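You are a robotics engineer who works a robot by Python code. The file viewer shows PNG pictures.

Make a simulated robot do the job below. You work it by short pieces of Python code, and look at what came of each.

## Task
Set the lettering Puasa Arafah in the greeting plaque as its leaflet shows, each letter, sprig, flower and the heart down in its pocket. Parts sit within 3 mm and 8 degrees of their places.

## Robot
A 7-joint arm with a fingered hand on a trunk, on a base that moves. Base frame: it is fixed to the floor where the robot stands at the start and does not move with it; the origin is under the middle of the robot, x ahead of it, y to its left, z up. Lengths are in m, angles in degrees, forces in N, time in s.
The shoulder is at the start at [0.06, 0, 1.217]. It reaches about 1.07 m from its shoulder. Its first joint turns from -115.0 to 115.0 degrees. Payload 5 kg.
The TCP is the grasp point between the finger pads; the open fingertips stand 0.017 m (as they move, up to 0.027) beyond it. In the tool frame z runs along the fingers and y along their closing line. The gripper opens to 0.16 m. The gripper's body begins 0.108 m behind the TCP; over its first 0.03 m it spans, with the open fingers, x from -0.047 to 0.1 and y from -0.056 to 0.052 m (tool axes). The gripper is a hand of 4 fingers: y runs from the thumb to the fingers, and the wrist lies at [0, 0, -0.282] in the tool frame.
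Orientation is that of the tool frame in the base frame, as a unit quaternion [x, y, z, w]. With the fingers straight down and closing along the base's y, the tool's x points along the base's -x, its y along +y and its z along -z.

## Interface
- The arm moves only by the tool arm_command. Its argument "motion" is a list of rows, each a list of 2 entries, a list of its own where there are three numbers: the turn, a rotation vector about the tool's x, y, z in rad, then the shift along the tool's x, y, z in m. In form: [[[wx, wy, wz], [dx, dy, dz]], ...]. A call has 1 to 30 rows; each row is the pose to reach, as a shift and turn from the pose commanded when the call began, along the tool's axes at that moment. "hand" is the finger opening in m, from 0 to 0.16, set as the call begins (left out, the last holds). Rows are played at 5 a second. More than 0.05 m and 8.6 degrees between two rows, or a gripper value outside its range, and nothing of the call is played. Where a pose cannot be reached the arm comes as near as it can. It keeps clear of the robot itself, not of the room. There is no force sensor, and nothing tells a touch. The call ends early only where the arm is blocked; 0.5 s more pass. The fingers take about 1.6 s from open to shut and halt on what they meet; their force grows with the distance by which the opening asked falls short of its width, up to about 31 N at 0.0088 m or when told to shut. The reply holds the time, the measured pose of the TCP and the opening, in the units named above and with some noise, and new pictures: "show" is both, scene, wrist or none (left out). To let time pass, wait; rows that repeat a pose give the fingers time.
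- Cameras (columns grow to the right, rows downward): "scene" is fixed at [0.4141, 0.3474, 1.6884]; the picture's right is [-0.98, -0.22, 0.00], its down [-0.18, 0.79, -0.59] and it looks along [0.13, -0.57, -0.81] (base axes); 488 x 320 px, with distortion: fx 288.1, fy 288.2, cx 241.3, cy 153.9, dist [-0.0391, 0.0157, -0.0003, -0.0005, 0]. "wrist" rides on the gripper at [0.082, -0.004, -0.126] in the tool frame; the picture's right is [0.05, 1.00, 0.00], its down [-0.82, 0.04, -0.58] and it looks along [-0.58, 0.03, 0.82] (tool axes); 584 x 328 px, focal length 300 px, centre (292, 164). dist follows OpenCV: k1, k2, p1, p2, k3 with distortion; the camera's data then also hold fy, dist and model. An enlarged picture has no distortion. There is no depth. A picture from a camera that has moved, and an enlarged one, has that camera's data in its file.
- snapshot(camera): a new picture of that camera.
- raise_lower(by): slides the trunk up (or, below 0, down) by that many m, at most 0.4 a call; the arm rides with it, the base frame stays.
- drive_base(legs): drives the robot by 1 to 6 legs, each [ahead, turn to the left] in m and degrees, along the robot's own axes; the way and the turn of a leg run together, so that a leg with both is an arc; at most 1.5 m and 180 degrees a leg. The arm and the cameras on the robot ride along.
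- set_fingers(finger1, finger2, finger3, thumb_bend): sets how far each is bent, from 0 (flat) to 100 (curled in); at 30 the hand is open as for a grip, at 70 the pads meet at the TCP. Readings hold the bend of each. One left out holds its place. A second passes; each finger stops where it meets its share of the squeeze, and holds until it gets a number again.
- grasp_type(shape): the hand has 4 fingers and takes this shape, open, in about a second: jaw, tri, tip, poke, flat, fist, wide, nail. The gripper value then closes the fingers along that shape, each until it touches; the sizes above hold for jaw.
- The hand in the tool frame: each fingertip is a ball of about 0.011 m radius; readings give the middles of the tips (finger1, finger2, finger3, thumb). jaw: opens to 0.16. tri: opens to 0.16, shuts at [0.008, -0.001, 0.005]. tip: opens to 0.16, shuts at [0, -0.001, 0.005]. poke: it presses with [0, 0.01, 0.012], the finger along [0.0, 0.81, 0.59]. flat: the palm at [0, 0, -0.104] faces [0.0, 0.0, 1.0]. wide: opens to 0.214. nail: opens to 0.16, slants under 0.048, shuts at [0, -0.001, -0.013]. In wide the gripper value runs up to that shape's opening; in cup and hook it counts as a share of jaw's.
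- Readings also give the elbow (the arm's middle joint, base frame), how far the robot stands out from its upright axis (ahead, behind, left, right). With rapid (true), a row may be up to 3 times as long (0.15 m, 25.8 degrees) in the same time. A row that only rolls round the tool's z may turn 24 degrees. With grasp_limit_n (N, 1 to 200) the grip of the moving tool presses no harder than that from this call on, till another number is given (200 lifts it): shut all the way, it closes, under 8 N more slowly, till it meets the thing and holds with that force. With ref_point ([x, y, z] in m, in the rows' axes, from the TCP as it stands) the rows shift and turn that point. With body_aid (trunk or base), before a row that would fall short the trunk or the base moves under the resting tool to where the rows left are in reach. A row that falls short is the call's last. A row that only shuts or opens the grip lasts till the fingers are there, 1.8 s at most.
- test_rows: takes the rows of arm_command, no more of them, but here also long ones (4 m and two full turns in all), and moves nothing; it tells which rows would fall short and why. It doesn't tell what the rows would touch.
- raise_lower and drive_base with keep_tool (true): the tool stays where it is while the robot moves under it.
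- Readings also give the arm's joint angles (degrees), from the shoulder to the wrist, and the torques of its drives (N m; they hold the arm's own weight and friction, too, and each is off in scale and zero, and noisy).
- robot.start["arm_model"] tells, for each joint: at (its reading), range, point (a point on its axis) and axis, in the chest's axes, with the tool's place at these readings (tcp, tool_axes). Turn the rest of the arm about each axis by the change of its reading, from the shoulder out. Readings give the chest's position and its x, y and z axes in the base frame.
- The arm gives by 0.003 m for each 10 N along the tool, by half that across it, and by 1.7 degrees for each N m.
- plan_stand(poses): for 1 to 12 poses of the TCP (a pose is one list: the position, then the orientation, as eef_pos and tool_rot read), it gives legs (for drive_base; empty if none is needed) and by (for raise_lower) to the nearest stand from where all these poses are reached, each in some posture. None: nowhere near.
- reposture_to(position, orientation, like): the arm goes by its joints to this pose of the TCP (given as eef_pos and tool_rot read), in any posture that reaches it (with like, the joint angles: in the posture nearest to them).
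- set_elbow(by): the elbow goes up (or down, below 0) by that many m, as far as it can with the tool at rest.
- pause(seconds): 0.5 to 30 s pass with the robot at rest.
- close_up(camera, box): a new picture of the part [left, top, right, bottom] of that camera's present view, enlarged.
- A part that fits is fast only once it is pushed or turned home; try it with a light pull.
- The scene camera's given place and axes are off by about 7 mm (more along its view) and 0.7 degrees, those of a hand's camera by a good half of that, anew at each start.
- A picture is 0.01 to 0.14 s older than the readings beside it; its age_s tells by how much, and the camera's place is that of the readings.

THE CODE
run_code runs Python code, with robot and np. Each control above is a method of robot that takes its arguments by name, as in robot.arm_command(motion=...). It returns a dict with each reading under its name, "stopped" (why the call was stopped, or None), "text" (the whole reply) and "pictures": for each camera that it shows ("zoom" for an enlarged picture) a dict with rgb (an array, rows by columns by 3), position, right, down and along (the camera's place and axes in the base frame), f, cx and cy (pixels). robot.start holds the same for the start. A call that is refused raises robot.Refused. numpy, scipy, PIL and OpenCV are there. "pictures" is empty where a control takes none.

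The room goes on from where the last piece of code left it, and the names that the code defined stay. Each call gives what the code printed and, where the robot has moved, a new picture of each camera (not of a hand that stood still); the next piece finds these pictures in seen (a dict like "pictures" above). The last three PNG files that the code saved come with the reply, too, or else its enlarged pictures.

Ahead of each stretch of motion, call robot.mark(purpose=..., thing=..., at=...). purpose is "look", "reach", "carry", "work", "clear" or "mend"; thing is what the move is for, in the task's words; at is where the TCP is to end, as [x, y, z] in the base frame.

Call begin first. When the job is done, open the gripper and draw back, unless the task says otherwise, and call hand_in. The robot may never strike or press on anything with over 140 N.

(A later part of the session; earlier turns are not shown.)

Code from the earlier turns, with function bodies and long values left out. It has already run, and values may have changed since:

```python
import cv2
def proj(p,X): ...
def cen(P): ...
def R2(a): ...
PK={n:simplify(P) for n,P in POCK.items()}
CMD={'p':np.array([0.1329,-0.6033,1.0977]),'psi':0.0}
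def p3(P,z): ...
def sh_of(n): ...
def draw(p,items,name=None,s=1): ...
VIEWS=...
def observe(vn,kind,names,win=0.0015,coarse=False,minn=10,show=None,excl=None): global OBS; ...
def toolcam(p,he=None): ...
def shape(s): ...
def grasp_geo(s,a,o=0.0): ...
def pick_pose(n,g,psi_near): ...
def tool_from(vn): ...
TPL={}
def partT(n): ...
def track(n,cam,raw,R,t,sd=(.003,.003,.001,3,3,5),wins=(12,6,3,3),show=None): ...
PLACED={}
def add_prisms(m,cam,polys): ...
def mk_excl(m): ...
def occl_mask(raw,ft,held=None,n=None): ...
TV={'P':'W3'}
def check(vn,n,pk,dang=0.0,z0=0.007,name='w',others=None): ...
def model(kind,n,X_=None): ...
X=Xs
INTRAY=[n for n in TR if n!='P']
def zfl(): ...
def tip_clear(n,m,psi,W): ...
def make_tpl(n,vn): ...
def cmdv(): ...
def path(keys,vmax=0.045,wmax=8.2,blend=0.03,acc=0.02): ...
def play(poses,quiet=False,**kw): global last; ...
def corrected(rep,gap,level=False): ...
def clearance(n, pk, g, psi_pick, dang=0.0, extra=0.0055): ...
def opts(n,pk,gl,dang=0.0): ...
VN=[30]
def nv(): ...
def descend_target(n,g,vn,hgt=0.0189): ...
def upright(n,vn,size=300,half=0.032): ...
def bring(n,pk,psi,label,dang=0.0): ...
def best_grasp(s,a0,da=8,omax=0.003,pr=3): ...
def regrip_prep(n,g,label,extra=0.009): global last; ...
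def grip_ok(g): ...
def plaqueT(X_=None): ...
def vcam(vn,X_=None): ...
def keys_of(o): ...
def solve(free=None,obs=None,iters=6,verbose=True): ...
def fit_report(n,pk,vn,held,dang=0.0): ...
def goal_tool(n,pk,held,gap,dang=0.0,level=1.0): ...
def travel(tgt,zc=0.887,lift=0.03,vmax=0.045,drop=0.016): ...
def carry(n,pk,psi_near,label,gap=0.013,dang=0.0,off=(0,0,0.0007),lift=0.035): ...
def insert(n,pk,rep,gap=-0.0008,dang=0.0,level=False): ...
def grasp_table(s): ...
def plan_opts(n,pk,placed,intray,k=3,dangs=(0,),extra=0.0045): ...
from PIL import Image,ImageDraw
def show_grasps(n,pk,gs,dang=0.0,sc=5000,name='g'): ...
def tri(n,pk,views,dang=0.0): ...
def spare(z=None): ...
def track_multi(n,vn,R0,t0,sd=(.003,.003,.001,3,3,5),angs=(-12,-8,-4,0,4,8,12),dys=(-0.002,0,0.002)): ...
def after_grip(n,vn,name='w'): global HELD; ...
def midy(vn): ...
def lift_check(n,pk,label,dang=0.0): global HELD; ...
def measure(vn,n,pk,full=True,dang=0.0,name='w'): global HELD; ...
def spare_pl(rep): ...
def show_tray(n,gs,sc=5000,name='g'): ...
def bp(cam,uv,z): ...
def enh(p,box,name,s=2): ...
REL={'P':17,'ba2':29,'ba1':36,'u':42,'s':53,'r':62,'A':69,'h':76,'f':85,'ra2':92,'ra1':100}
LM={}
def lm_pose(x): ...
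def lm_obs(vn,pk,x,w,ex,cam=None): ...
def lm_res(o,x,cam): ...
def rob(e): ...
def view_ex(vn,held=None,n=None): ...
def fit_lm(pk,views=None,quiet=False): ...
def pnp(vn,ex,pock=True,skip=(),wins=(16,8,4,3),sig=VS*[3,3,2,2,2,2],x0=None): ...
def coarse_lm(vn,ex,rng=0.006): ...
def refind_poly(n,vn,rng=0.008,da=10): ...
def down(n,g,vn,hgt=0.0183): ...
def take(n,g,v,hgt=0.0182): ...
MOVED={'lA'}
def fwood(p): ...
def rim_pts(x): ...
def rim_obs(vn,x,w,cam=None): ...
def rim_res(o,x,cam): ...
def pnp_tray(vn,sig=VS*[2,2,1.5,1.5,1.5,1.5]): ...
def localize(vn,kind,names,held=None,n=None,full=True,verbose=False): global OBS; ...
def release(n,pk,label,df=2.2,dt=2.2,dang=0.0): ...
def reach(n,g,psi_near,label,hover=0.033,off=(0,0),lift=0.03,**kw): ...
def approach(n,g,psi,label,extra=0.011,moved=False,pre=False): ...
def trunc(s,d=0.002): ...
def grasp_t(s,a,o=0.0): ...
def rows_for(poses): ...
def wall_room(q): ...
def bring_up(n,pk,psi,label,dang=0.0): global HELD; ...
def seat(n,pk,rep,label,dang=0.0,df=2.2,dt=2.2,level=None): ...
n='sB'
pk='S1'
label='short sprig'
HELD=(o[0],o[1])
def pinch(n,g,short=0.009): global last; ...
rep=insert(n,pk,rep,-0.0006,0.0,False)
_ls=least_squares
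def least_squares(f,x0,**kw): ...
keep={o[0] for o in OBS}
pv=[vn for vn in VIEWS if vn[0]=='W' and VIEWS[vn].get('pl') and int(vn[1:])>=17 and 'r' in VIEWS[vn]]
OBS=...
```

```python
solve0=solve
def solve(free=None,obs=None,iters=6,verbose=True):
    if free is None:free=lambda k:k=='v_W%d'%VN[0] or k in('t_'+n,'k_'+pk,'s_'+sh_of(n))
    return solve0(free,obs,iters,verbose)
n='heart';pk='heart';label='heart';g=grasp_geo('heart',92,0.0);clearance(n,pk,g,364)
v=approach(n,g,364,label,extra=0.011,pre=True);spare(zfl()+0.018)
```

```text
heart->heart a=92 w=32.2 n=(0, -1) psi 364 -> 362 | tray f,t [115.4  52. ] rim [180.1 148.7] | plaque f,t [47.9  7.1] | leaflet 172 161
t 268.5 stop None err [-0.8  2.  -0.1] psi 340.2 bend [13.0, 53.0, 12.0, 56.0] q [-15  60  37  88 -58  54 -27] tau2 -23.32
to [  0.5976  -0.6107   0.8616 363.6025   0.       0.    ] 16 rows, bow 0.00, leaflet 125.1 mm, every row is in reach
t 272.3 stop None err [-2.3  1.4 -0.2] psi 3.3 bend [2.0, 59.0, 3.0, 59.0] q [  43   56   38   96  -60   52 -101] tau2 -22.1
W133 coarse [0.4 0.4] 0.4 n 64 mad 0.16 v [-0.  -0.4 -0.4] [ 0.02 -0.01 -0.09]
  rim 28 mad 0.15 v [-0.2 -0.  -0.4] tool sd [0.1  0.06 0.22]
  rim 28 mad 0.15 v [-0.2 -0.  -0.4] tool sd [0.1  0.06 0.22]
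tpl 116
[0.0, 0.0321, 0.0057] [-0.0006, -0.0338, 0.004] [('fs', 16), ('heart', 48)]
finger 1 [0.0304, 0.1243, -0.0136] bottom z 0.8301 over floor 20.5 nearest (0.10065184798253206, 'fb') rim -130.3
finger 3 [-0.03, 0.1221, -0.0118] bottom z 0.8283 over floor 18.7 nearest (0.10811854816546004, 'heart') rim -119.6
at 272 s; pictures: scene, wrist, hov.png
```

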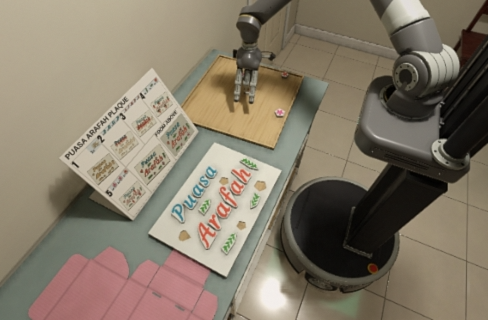

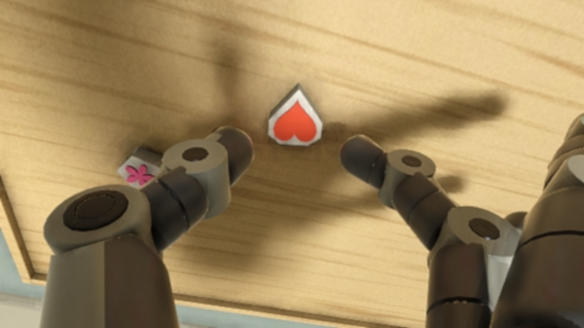

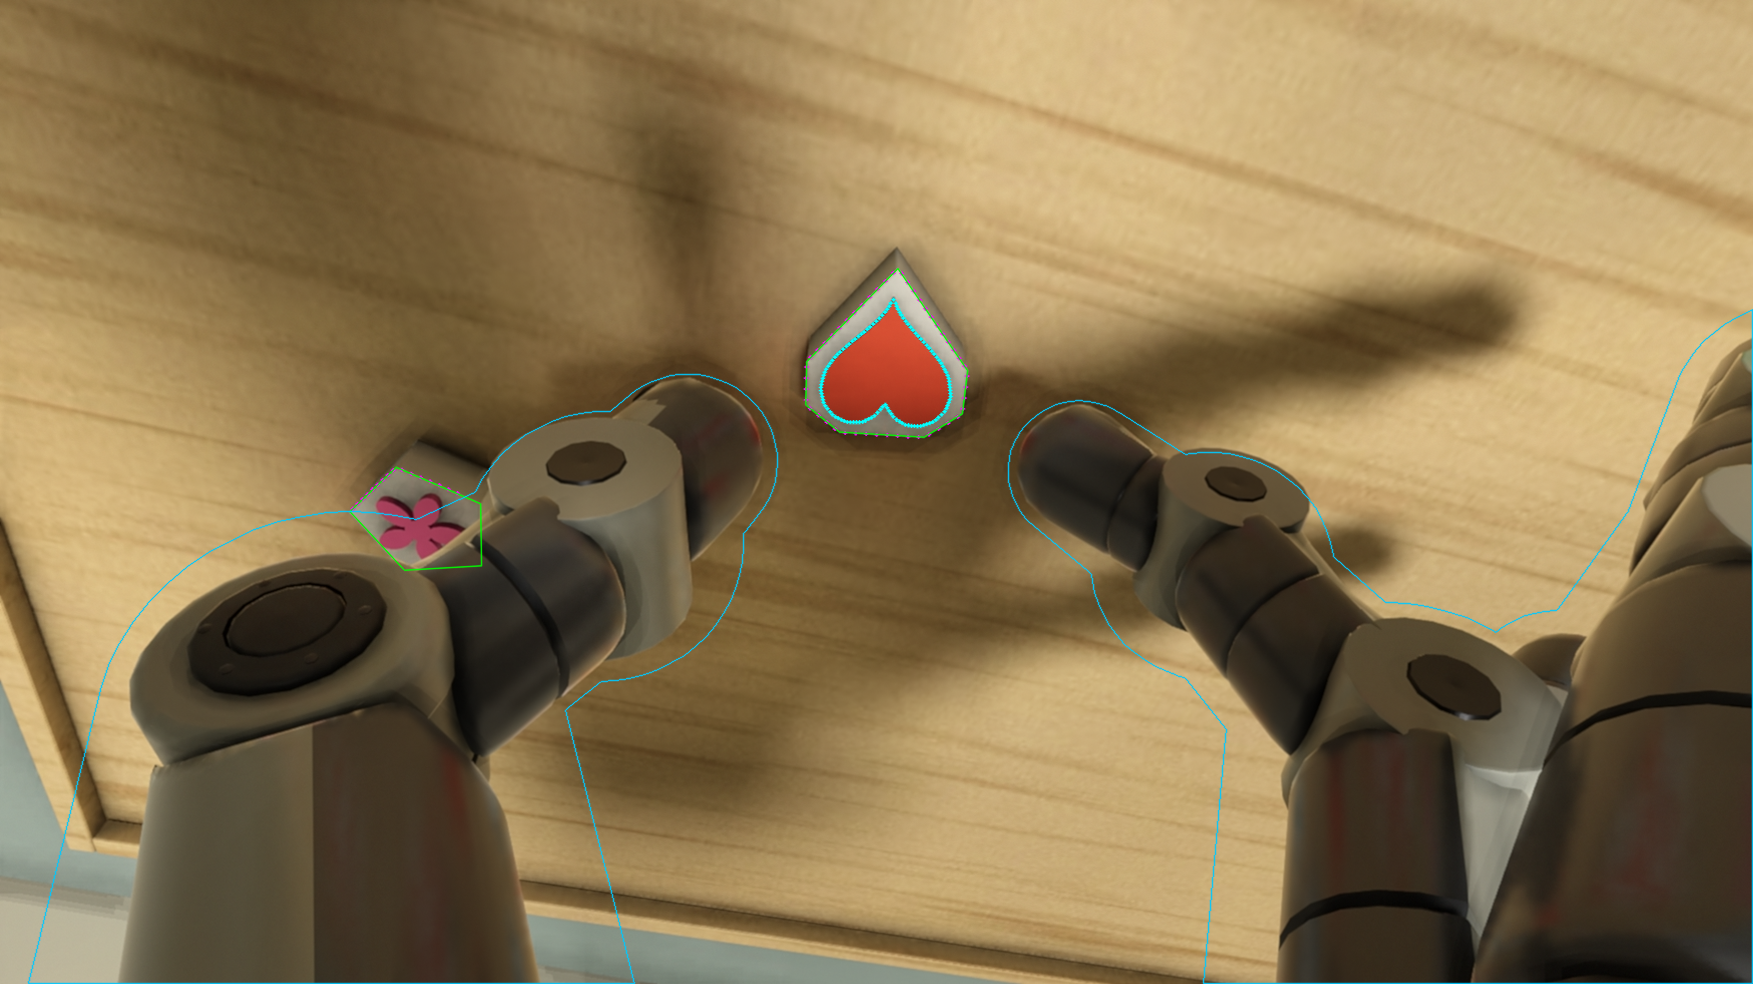

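```python
print([(o_,grasp_geo('heart',92,o_)['n']) for o_ in(-0.005,-0.004,-0.003,-0.002,-0.001,0,0.001,0.002,0.003,0.004,0.005)])
sgn=min((-1,1),key=lambda s_:max(abs(x) for x in grasp_geo('heart',92,s_*0.004)['n']));g=grasp_geo('heart',92,sgn*0.0015);print(g)
def take(n,g,v,hgt=0.0180):
    v,hh=down(n,g,v,hgt)
    for i in range(2):
        if 0.0168<hh<0.0187:break
        t_=cmdv()+[0,0,hgt-hh,0,0,0];play([t_,t_]);v=nv();localize(v,'part',[k for k in INTRAY if k not in MOVED],full=False);hh=tool_from(v)[0][2]-zfl();print('tool-floor %.1f'%(hh*1e3))
    W=VIEWS[v]['p'];o=track(n,vcam(v),W,*partT(n),sd=(.003,.003,.001,2,2,5));print('hover template here',o[2])
    TV[n]=v;print('tpl',make_tpl(n,v))
    v=pinch(n,g,0.010);return grip_ok(g)
def measure(vn,n,pk,full=True,dang=0.0,name='w'):
    global HELD
    raw=VIEWS[vn]['p'];pv='W%d'%(int(vn[1:])-1);H0=(HELD[0],HELD[1]+[0,midy(vn)-midy(pv),0])
    o=track_multi(n,vn,*H0,sd=(.003,.003,.001,6,3,5),angs=(-3,0,3));fr=(o[0],o[1])
    tc=toolcam(raw);dz=fr[1][2]-H0[1][2];c=np.array(tc['position']);ray=(fr[1]-c)/(fr[1]-c)[2]
    print('free fit is %.2f mm deeper'%(dz*1e3));t0=fr[1]-ray*dz*(0.7 if abs(dz)<0.0012 else 0)
    R_,t_,info,mm,_=track(n,tc,raw,fr[0],t0,sd=(.003,.003,.00005,5,3,5),wins=(3,3));HELD=(R_,t_);print('held',info,np.round(t_*1000,1))
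    it=localize(vn,'pock',[k for k in PK if k not in PLACED],HELD,n,full=False)
    rep=fit_report(n,pk,vn,HELD,dang);S=shape(sh_of(n))
    it+=[('pts',mm,(255,0,255)),('poly',proj(tc,p3(S,0)@R_.T+t_),(255,255,0)),('poly',proj(tc,p3(S,-0.012)@R_.T+t_),(255,120,0)),('poly',proj(vcam(vn),model('pock',pk)),(0,255,0))]
    draw(raw,it,name);return rep
if take(n,g,v):
    print(lift_check(n,pk,label),HELD[1])
```

```text
[(-0.005, (0, -1)), (-0.004, (0, -1)), (-0.003, (0, -1)), (-0.002, (0, -1)), (-0.001, (0, -1)), (0, (0, -1)), (0.001, (0, -1)), (0.002, (2, -1)), (0.003, (7, -6)), (0.004, (12, -11)), (0.005, (17, -16))]
{'mid': array([ 0.0013, -0.0001]), 'w': 0.03226754760742188, 'n': (0, -1), 'a': 92}
shift [  2.3  -0.4 -33.4] 0.11 nearest fs 51.3 mm, rim 148.0 mm
t 273.5 stop None err [-0.9  0.7 -1. ] psi 4.0 bend [2.0, 59.0, 3.0, 59.0] q [  41   60   36   94  -61   50 -100] tau2 -22.62
W134 coarse [ 0.4 -0.8] 0.4 n 44 mad 0.13 v [ 0.6 -0.3 -0.1] [0.02 0.02 0.  ]
  rim 0  v [ 0.7 -0.3 -0.1] tool sd [0.16 0.05 0.28]
tool-floor 17.4 aim in tool [ 2.3 -0.1] tips [[0.0304, 0.1243, -0.0136], [0.0, 0.0321, 0.0057], [-0.03, 0.1221, -0.0118], [-0.0006, -0.0338, 0.004]]
hover template here d [-0.17 -0.01  0.39] mm rot [-0.    0.15  0.02]  n 116/116 mad 0.09 sd [0.17 0.04 0.28 0.35 0.43 0.17]
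tpl 138
t 274.8 stop None err [ 1.2  2.4 -0.2] psi 4.0 bend [3.0, 62.0, 8.0, 65.0] q [  41   60   36   94  -61   50 -100] tau2 -21.43
N 64.4 [-0.0002, 0.0277, 0.0069] [0.0006, -0.0252, 0.0045] centres-w 20.6
d [ 0.   -0.   -0.01] mm rot [0.   0.01 0.  ]  n 137/138 mad 0.12 sd [0.18 0.03 0.29 0.33 0.4  0.15] [3.9 1.8 5.5]
moved in pinch [0.3 1.7 0. ] [-0.1  0.9 -0.7] seen 0.99
t 275.7 stop None err [-0.1  0.8 -1. ] psi 4.0 bend [4.0, 61.0, 11.0, 65.0] q [  42   59   36   94  -61   50 -101] tau2 -21.46
[[0.0299, 0.1208, -0.0111], [-0.0003, 0.0271, 0.0086], [-0.03, 0.1123, -0.0049], [-0.0003, -0.0241, 0.0042]]
d [-0.01  0.    0.02] mm rot [ 0.01 -0.04  0.01]  n 138/138 mad 0.09 sd [0.18 0.03 0.29 0.33 0.41 0.15] [3.6 2.7 6.1]
moved in lift [-0.3  1.   0.6] [ 2.2 -0.7 -0. ]
True [0.0036 0.0027 0.0061]
at 276 s; pictures: scene, wrist, w.png
```

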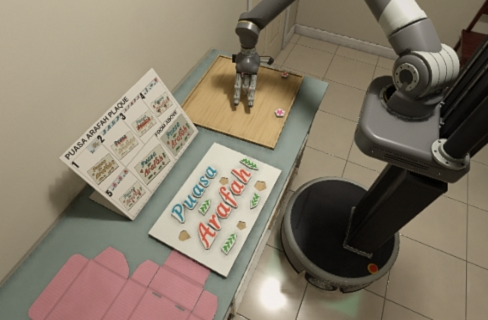

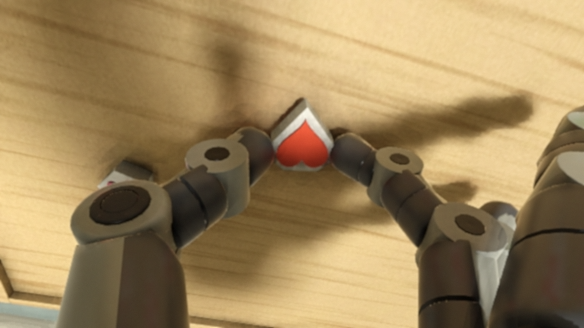

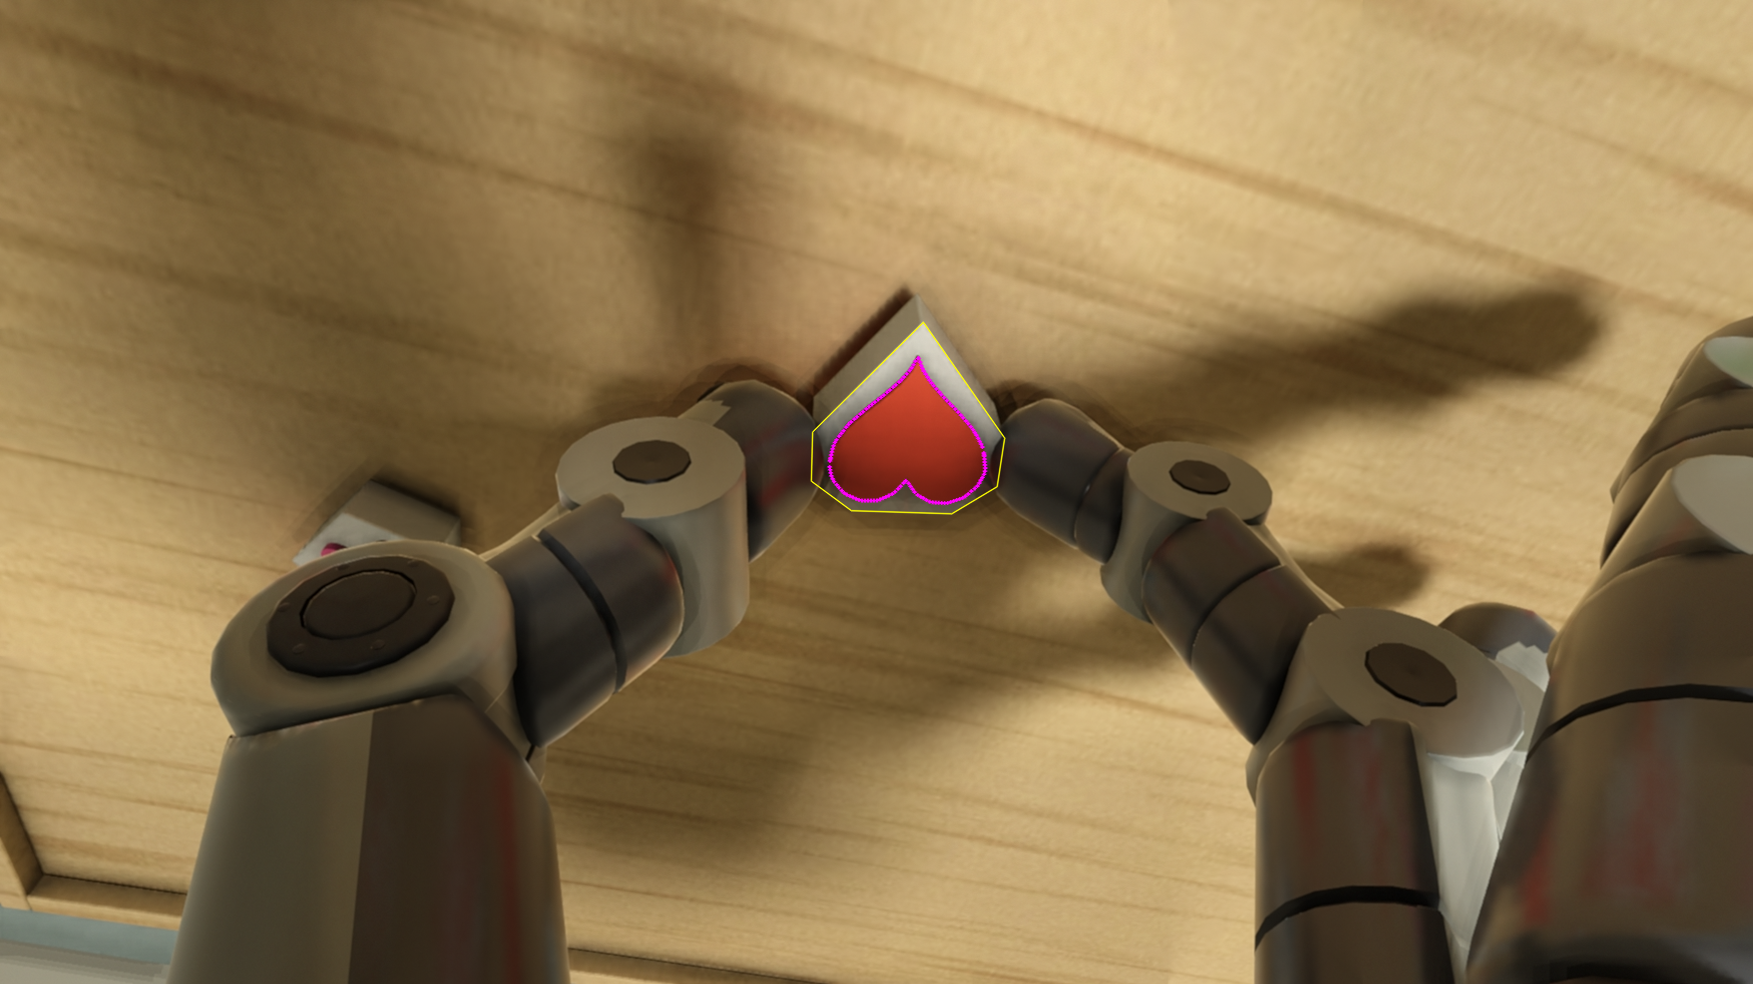

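```python
rep=bring(n,pk,362,label);spare_pl(rep)
```

```text
to [  0.6546   0.0742   0.8492 361.0623  -2.1508  -0.0768] 19 rows, bow 0.00, leaflet 126.9 mm, every row is in reach
t 280.0 stop None err [ 0.6 -0.  -1. ] psi 1.4 bend [4.0, 61.0, 11.0, 65.0] q [-28  73  40  60 -62  68 -54] tau2 -27.9
d [-0.02  0.    0.04] mm rot [-0.   -0.04  0.  ]  n 138/138 mad 0.13 sd [0.18 0.03 0.29 0.34 0.43 0.17] [3.1 2.7 6.4]
free fit is 0.33 mm deeper
held d [-0.01 -0.    0.01] mm rot [ 0.01  0.26 -0.02]  n 138/138 mad 0.15 sd [0.04 0.02 0.05 0.34 0.26 0.17] [3.3 2.7 6.2]
W137 coarse [-0. -0.] 0.86 letters [('ba1', 106, 0.56), ('u', 277, 0.59), ('A', 216, 0.8)] pockets [('heart', 31, 0.25)] sd [0.23 0.4  0.16]
heart: off [ 1.8  -0.05] mm, turn 0.37, gap 12.93..13.05, margin -1.33, tilt [0.  0.2] | tips above [12.1 12.7] | tool-cmd [ 1.5   0.05 -0.59] 0.35
finger 1 bend 4.0 over plaque at seat 23.1 [(0.1037, 'A'), (0.1401, 'L1')]
finger 3 bend 11.0 over plaque at seat 16.8 [(0.1376, 'A'), (0.147, 'P')]
at 280 s; pictures: scene, wrist, w.png
```

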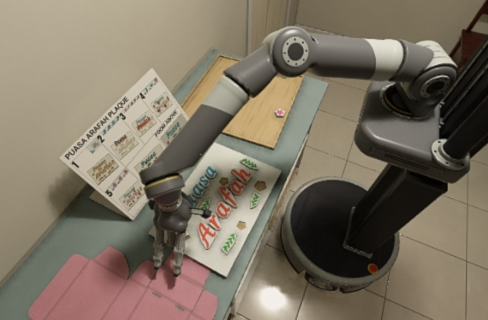

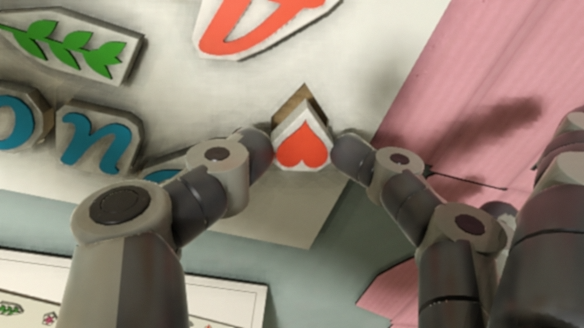

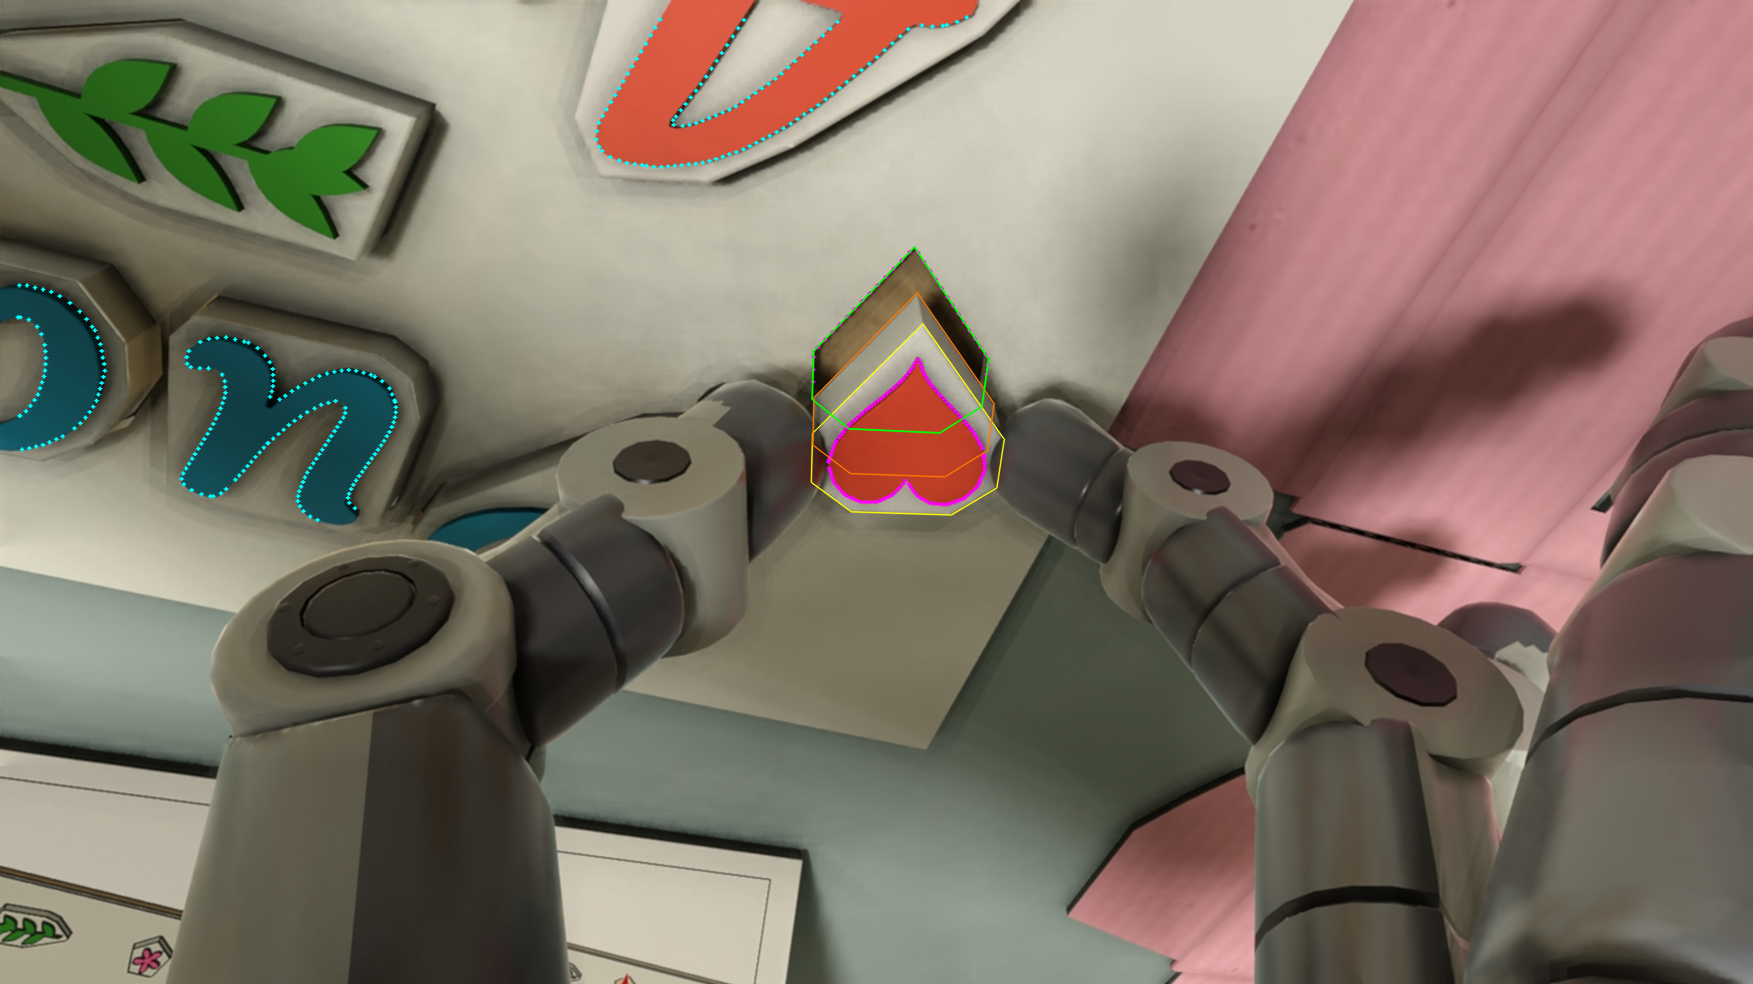

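```python
def insert(n,pk,rep,gap=-0.0008,dang=0.0,level=False):
    t_=corrected(rep,gap,level)
    if rep['gap']-gap>0.006:
        R,o=plaqueT();e1=R@(rep['tp']-o)+o-CMD['p'];mu=np.array([0.00045,-0.00045,-0.0007]);e2=mu+(e1-mu)*[0.25,0.5,0.5];t_[:3]+=e1-e2
    k=t_.copy();k[2]+=min(0.005,max(0,(rep['gap']-gap)*0.6))
    pth=path([k,t_],vmax=0.006,acc=0.005,blend=0.003) if rep['gap']-gap>0.004 else [k,t_]
    play(pth);v=nv();return measure(v,n,pk,full=False,dang=dang)
ok,rep=seat(n,pk,rep,label,dt=1.8)
```

```text
t 280.9 stop None err [ 0.1  0.5 -0.8] psi 0.9 bend [4.0, 61.0, 11.0, 65.0] q [-28  74  39  60 -62  67 -53] tau2 -26.97
d [-0.02  0.    0.03] mm rot [ 0.01 -0.04  0.01]  n 138/138 mad 0.13 sd [0.18 0.03 0.29 0.34 0.42 0.17] [3.1 2.7 6.4]
free fit is 0.22 mm deeper
held d [-0.01  0.    0.  ] mm rot [-0.    0.19 -0.01]  n 138/138 mad 0.15 sd [0.04 0.02 0.05 0.34 0.26 0.17] [3.2 2.7 6.2]
W138 coarse [0.6 1.2] 0.89 letters [('ba1', 46, 1.23), ('u', 242, 0.68), ('A', 251, 0.81)] pockets [('heart', 13, 0.31)] sd [0.23 0.43 0.15]
heart: off [-0.19  0.25] mm, turn -0.12, gap 1.20..1.34, margin 0.18, tilt [-0.1  0.2] | tips above [0.4 1. ] | tool-cmd [ 0.47  0.11 -0.01] 0.24
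t 282.2 stop None err [-0.1  0.8 -1.2] psi 0.9 bend [10.0, 59.0, 14.0, 62.0] q [-28  74  39  60 -62  67 -53] tau2 -26.89
[-0.0003, 0.0271, 0.0086] [-0.0003, -0.0241, 0.0042] -> [-0.0001, 0.0332, 0.0058] [0.0009, -0.0286, 0.0033]
W139 coarse [0.6 1.2] 0.88 letters [('ba1', 44, 1.22), ('u', 236, 0.61), ('A', 252, 0.77)] pockets [] sd [0.29 0.42 0.3 ]
check heart top above plaque 7.0..7.2 mm off [-0.21  0.24] d [-0.21  0.24  0.13] mm rot [ 0.01 -0.38  0.24]  n 138/138 mad 0.14 sd [0.18 0.04 0.3  0.36 0.45 0.17]
DOWN
at 282 s; pictures: scene, wrist, w.png
```

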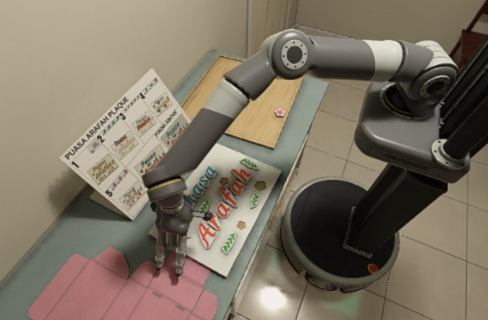

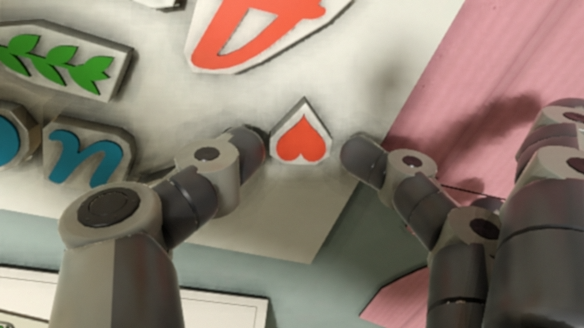

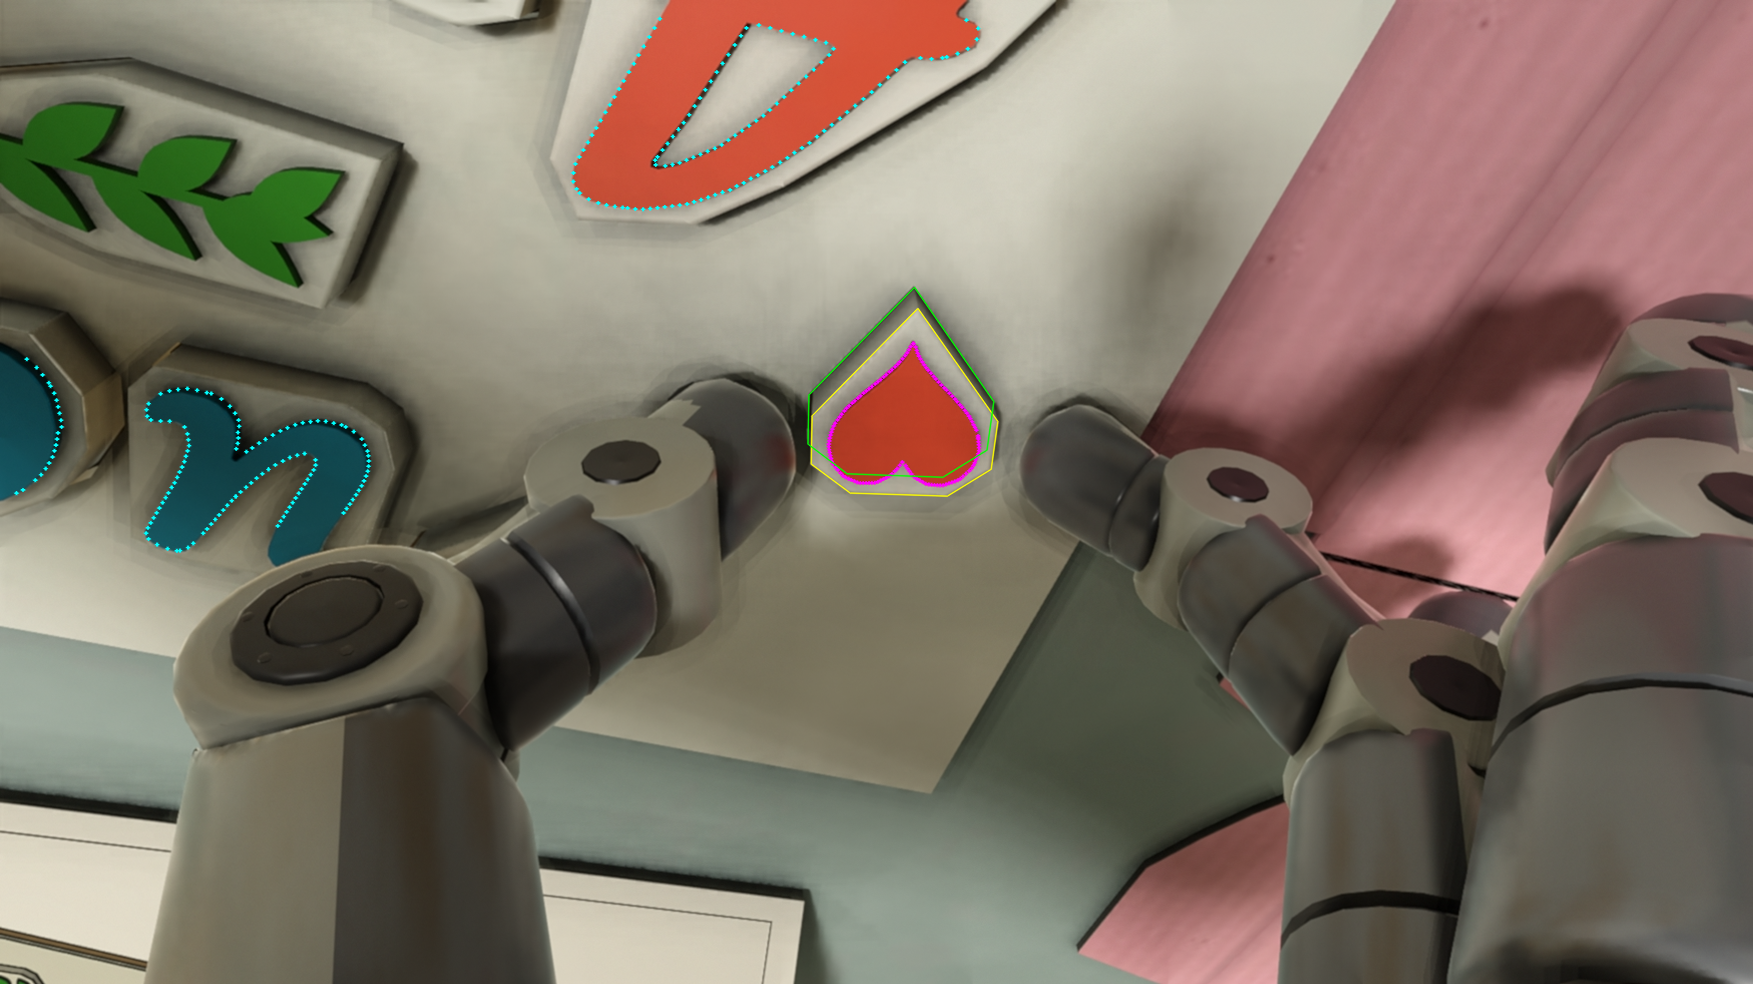

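```python
def show_pl(n,pk,opts,sc=7000,name='g'):
    k=X['k_'+pk];c=k[:2];im=Image.new('RGB',(900,900),'white');d=ImageDraw.Draw(im)
    f=lambda P:[(450-(p[1]-c[1])*sc,450-(p[0]-c[0])*sc) for p in np.atleast_2d(P)]
    for o in PK:
        if o in LM:
            R,t=lm_pose(LM[o]);d.polygon(f((p3(shape(sh_of(PLACED[o])),0)@R.T+t)[:,:2]),outline='black',fill='lightblue')
        else:d.polygon(f(model('pock',o)[:,:2]),outline='black',fill='lightblue' if o in PLACED else ('orange' if o==pk else None))
    for (g,dang,psi),col in zip(opts,['red','green','blue','purple']):
        m=R2(k[2]+dang)@g['mid']+c;u=R2(psi+90)[:,0];w=g['w']/2
        for p,r in((m+u*(w+0.0095),0.0103),(m-u*(w+0.011),0.012)):
            (x,y),=f(p);d.ellipse([x-r*sc,y-r*sc,x+r*sc,y+r*sc],outline=col,width=2)
        d.line(f(np.array([m+u*w,m-u*w])),fill=col)
    im.save(name+'.png')
G=lambda a,o:grasp_geo('fr',a,o)
show_pl('fr','fr',[(G(88,0.002),144,142),(G(104,-0.004),-72,302),(G(128,0),-72,326),(G(102,-0.003),-72,480)])
show_tray('fr',[(G(88,0.002),240),(G(104,-0.004),256),(G(128,0),280),(G(102,-0.003),434)],sc=7000,name='h')
for a_,o_,ps,da in((88,0.002,240,144),(104,-0.004,256,-72),(100,-0.003,252,-72),(96,-0.001,248,-72),(128,0,280,-72),(94,0,426,144)):clearance('fr','fr',G(a_,o_),ps,da)
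```

```text
fr->fr a=88 w=31.9 n=(2, 5) psi 240 -> 142 | tray f,t [149.9 195.8] rim [ 5.5 27.3] | plaque f,t [4.6 4. ] | leaflet 409 158
fr->fr a=104 w=32.6 n=(-3, -11) psi 256 -> 302 | tray f,t [147.5 204.2] rim [ 8.9 12.6] | plaque f,t [8.5 3.5] | leaflet 421 85
fr->fr a=100 w=32.1 n=(-4, -7) psi 252 -> 298 | tray f,t [148.3 202.3] rim [ 7.6 15.8] | plaque f,t [7.7 1. ] | leaflet 418 82
fr->fr a=96 w=31.7 n=(-1, -3) psi 248 -> 294 | tray f,t [148.6 199.9] rim [ 7.2 20. ] | plaque f,t [ 7.9 -2.2] | leaflet 414 79
fr->fr a=128 w=31.7 n=(1, -2) psi 280 -> 326 | tray f,t [143.5 208. ] rim [25.8  1.9] | plaque f,t [2.  1.6] | leaflet 386 123
fr->fr a=94 w=31.7 n=(1, -1) psi 426 -> 328 | tray f,t [199.1 145.3] rim [23.5  4.5] | plaque f,t [1.2 1.6] | leaflet 458 127
at 282 s; pictures: g.png, h.png
```

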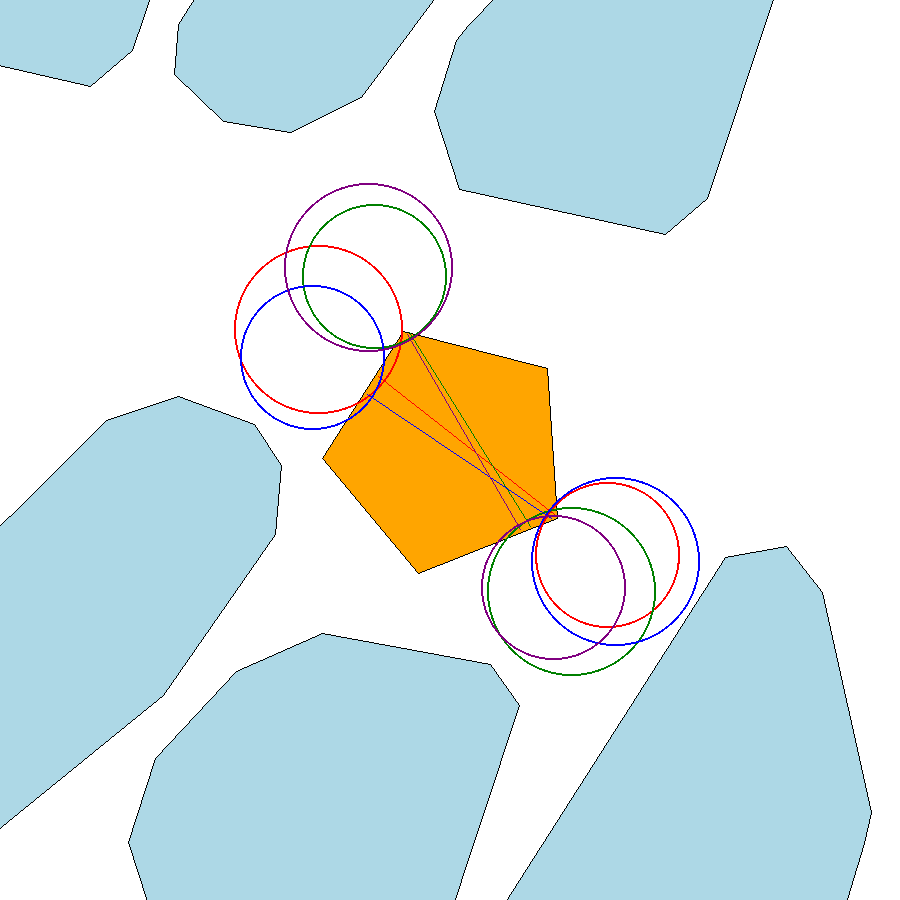

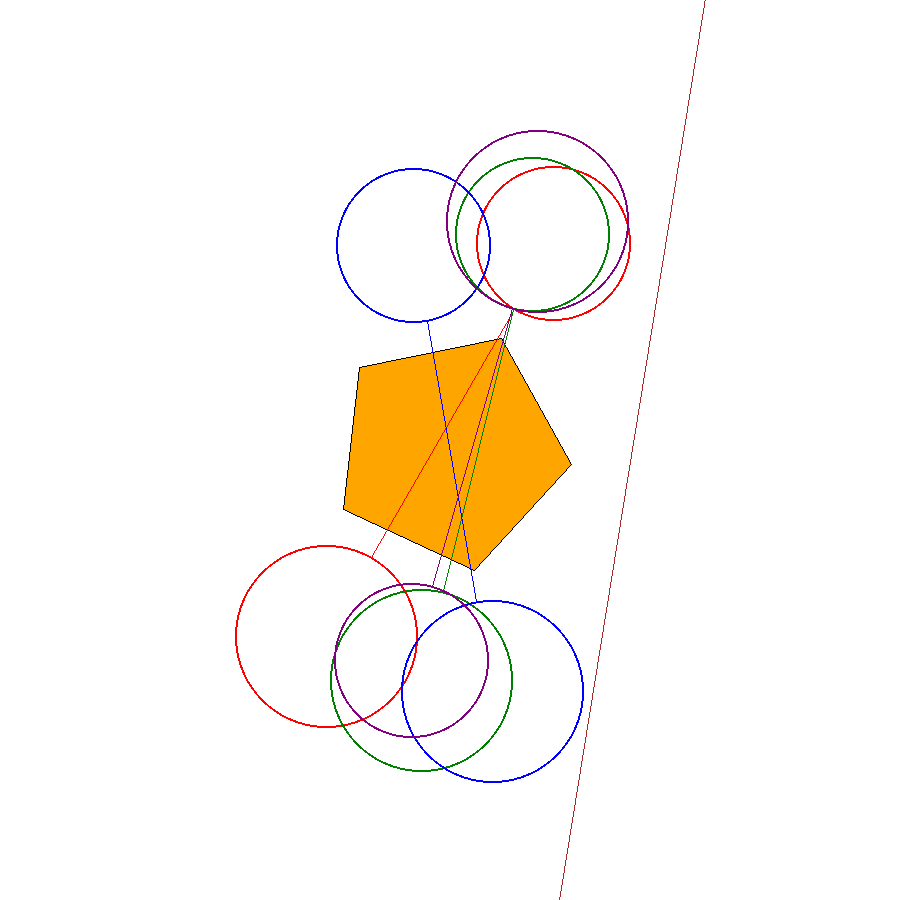

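```python
n='fb';pk='fb';label='big pink flower';dang=72.0;g=grasp_geo('fb',130,0.0);clearance(n,pk,g,336,dang,extra=0.005)
v=approach(n,g,336,label,extra=0.010,pre=True);spare(zfl()+0.018)
```

```text
fb->fb a=130 w=40.6 n=(-1, 1) psi 336 -> 292 | tray f,t [257.6 188.2] rim [25.8  4.3] | plaque f,t [ 9.9 45.1] | leaflet 218 193
t 283.3 stop None err [-0.2  0.1  0.4] psi 0.9 bend [15.0, 59.0, 11.0, 62.0] q [-28  71  40  62 -61  69 -54] tau2 -26.18
to [  0.4405  -0.5077   0.8616 335.7777   0.       0.    ] 17 rows, bow 0.00, leaflet 173.9 mm, every row is in reach
t 287.2 stop None err [ 2.5  0.5 -1.4] psi 335.9 bend [3.0, 58.0, 1.0, 58.0] q [ 40  40  30 130 -61  26 -48] tau2 -16.2
W140 coarse [-1.4  1.6] 0.37 n 85 mad 0.35 v [ 0.   1.2 -0. ] [-0.05 -0.1  -0.06]
  rim 0  v [0.1 1.3 0. ] tool sd [0.13 0.05 0.24]
  rim 0  v [0.1 1.3 0. ] tool sd [0.13 0.05 0.24]
tpl 189
[-0.0002, 0.0344, 0.0059] [0.0002, -0.0385, 0.0037] [('fb', 64), ('fr', 21)]
finger 1 [0.0305, 0.1211, -0.0122] bottom z 0.8291 over floor 19.5 nearest (0.10533741886298091, 'fb') rim -28.8
finger 3 [-0.0299, 0.1255, -0.0149] bottom z 0.8321 over floor 22.5 nearest (0.10919770582774198, 'fb') rim -54.6
at 287 s; pictures: scene, wrist, hov.png
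```

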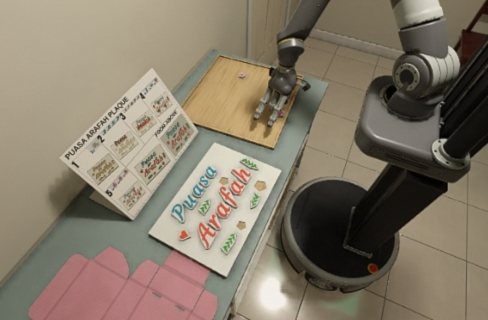

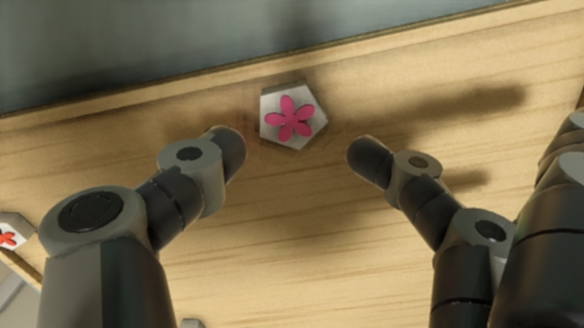

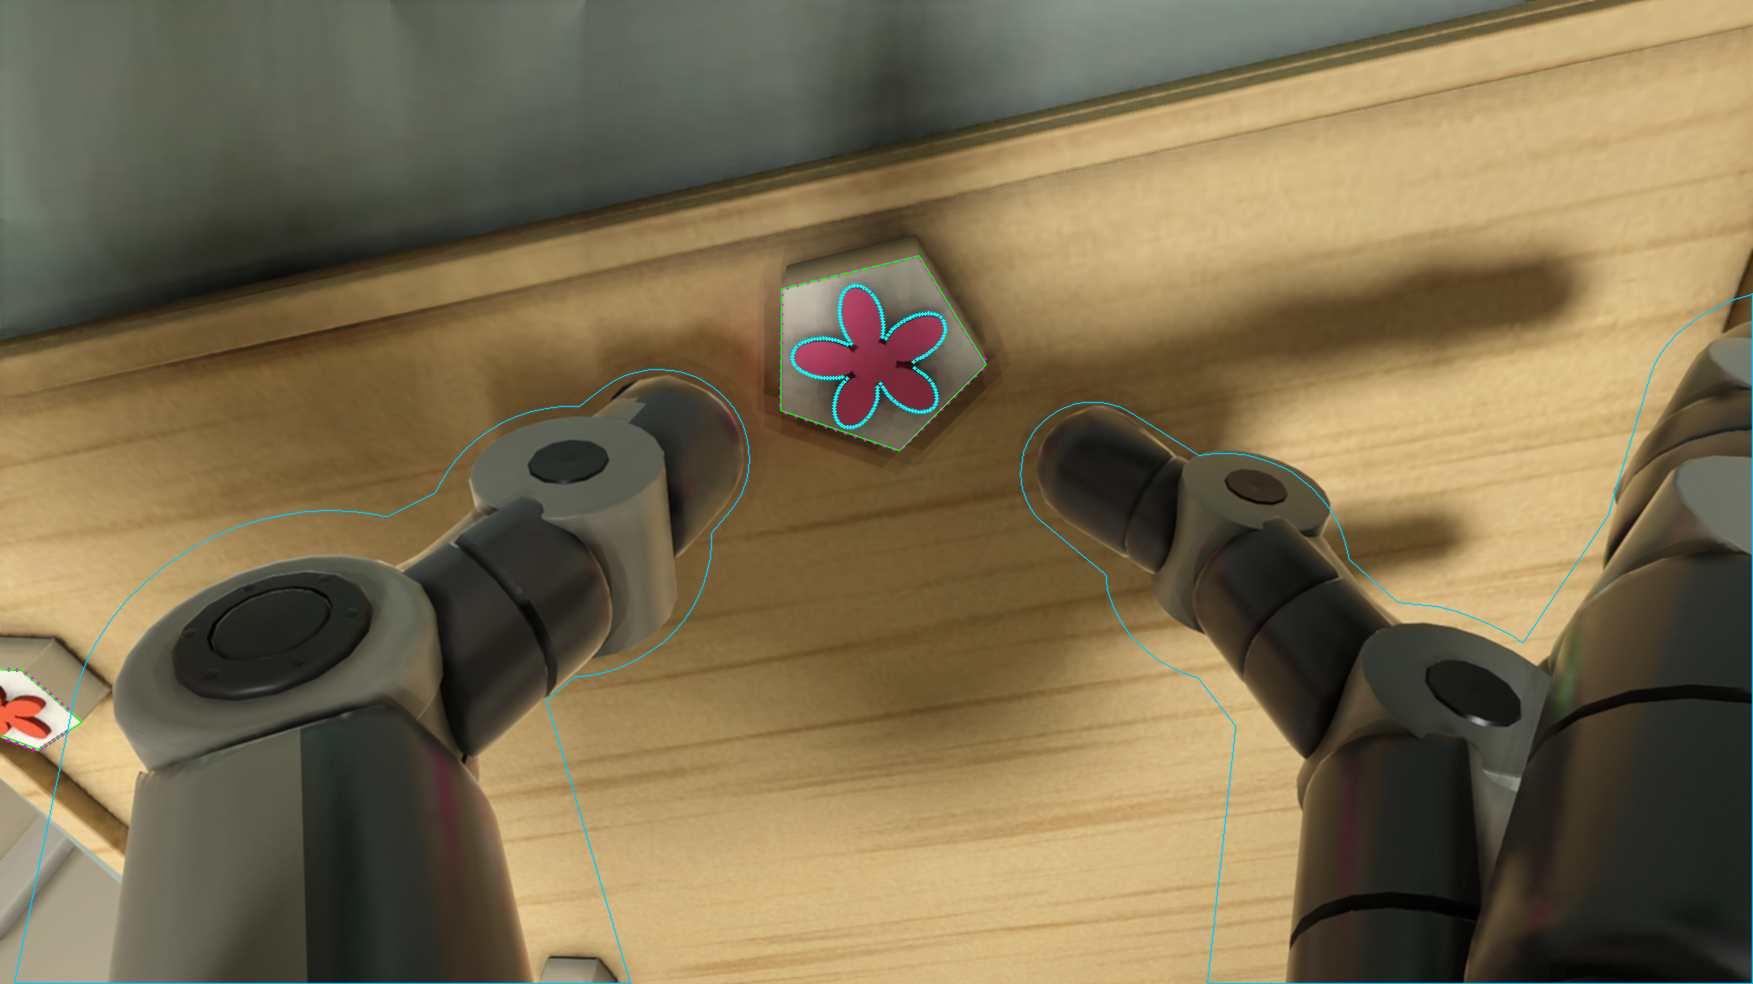

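```python
from scipy.spatial import cKDTree
def symm(n):
    A=TPL[n][0][:,:2];c=cen(shape(sh_of(n)));S=shape(sh_of(n))-c;c2=A.mean(0);T=cKDTree(A-c2)
    print('radii',np.round(np.linalg.norm(S,axis=1)*1e3,2),'angles',np.round(np.diff(np.unwrap(np.arctan2(S[:,1],S[:,0])))*57.296,1),'relief centre',np.round((c2-c)*1e3,2),'mismatch',[round(float(np.median(T.query((A-c2)@R2(a).T)[0]))*1e3,2) for a in(72,144)])
symm(n)
def descend_target(n,g,vn,hgt=0.0189):
    tp,tpsi,Rt=tool_from(vn);m,psi=pick_pose(n,g,CMD['psi']);want=np.r_[m,zfl()+hgt]
    e1=tp-CMD['p'];mu=np.array([0.00085,0.0001,-0.0011]);e2=mu+(e1-mu)*[0.3,0.5,0.6]
    print('e1',np.round(e1*1e3,1),'e2',np.round(e2*1e3,1),round(psi-tpsi,2),tip_clear(n,m,psi,g['w']+0.010) if len(INTRAY)>1 else '')
    return np.r_[want-e2,CMD['psi']+psi-tpsi,0,0]
if take(n,g,v):
    print(lift_check(n,pk,label,dang),HELD[1])
```

```text
radii [22.52 22.5  22.49 22.51 22.47] angles [72.  72.1 71.8 72. ] relief centre [-0.18  0.29] mismatch [0.51, 0.75]
e1 [ 3.  -0.1 -1.6] e2 [ 1.5 -0.  -1.4] -0.05 nearest fr 188.3 mm, rim 3.2 mm
t 288.7 stop None err [ 1.   1.2 -1.3] psi 335.9 bend [2.0, 58.0, 1.0, 58.0] q [ 36  44  25 129 -67  22 -40] tau2 -16.2
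W141 coarse [-2.  -0.2] 0.38 n 54 mad 0.47 v [0.7 1.  0.4] [ 0.    0.02 -0.01]
  rim 0  v [0.8 1.2 0.4] tool sd [0.15 0.06 0.24]
tool-floor 17.7 aim in tool [ 0.8 -0. ] tips [[0.0298, 0.1241, -0.0144], [-0.0002, 0.0344, 0.0059], [-0.0299, 0.1255, -0.0149], [0.0002, -0.0385, 0.0037]]
hover template here d [-0.04  0.02  0.18] mm rot [ 0.23 -0.27  0.16]  n 166/189 mad 0.18 sd [0.16 0.06 0.25 0.3  0.29 0.13]
tpl 192
t 289.9 stop None err [ 1.1  1.3 -1.2] psi 335.9 bend [0.0, 60.0, 0.0, 62.0] q [ 36  44  25 129 -67  22 -40] tau2 -16.67
N 62.3 [-0.0001, 0.0312, 0.007] [0.0, -0.029, 0.004] centres-w 19.6
d [ 0.01 -0.   -0.02] mm rot [0.01 0.01 0.01]  n 184/192 mad 0.11 sd [0.16 0.02 0.24 0.26 0.26 0.11] [1.1 0.  5.5]
moved in pinch [ 0.3  2.2 -0.2] [ 0.2  0.2 -0.2] seen 0.96
t 290.8 stop None err [-0.1 -0.1 -0.8] psi 335.8 bend [0.0, 59.0, 0.0, 62.0] q [ 38  42  27 130 -65  24 -43] tau2 -16.01
[[0.0293, 0.1254, -0.0159], [-0.0003, 0.0328, 0.007], [-0.0303, 0.1265, -0.0165], [-0.0001, -0.0273, 0.0043]]
d [-0.  0.  0.] mm rot [ 0.   -0.01  0.  ]  n 181/192 mad 0.09 sd [0.15 0.02 0.23 0.26 0.26 0.11] [1.1 0.9 5.4]
moved in lift [-0.   0.9 -0.1] [ 1.6 -0.1 -0. ]
True [0.0011 0.0009 0.0054]
at 291 s; pictures: scene, wrist, w.png
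```

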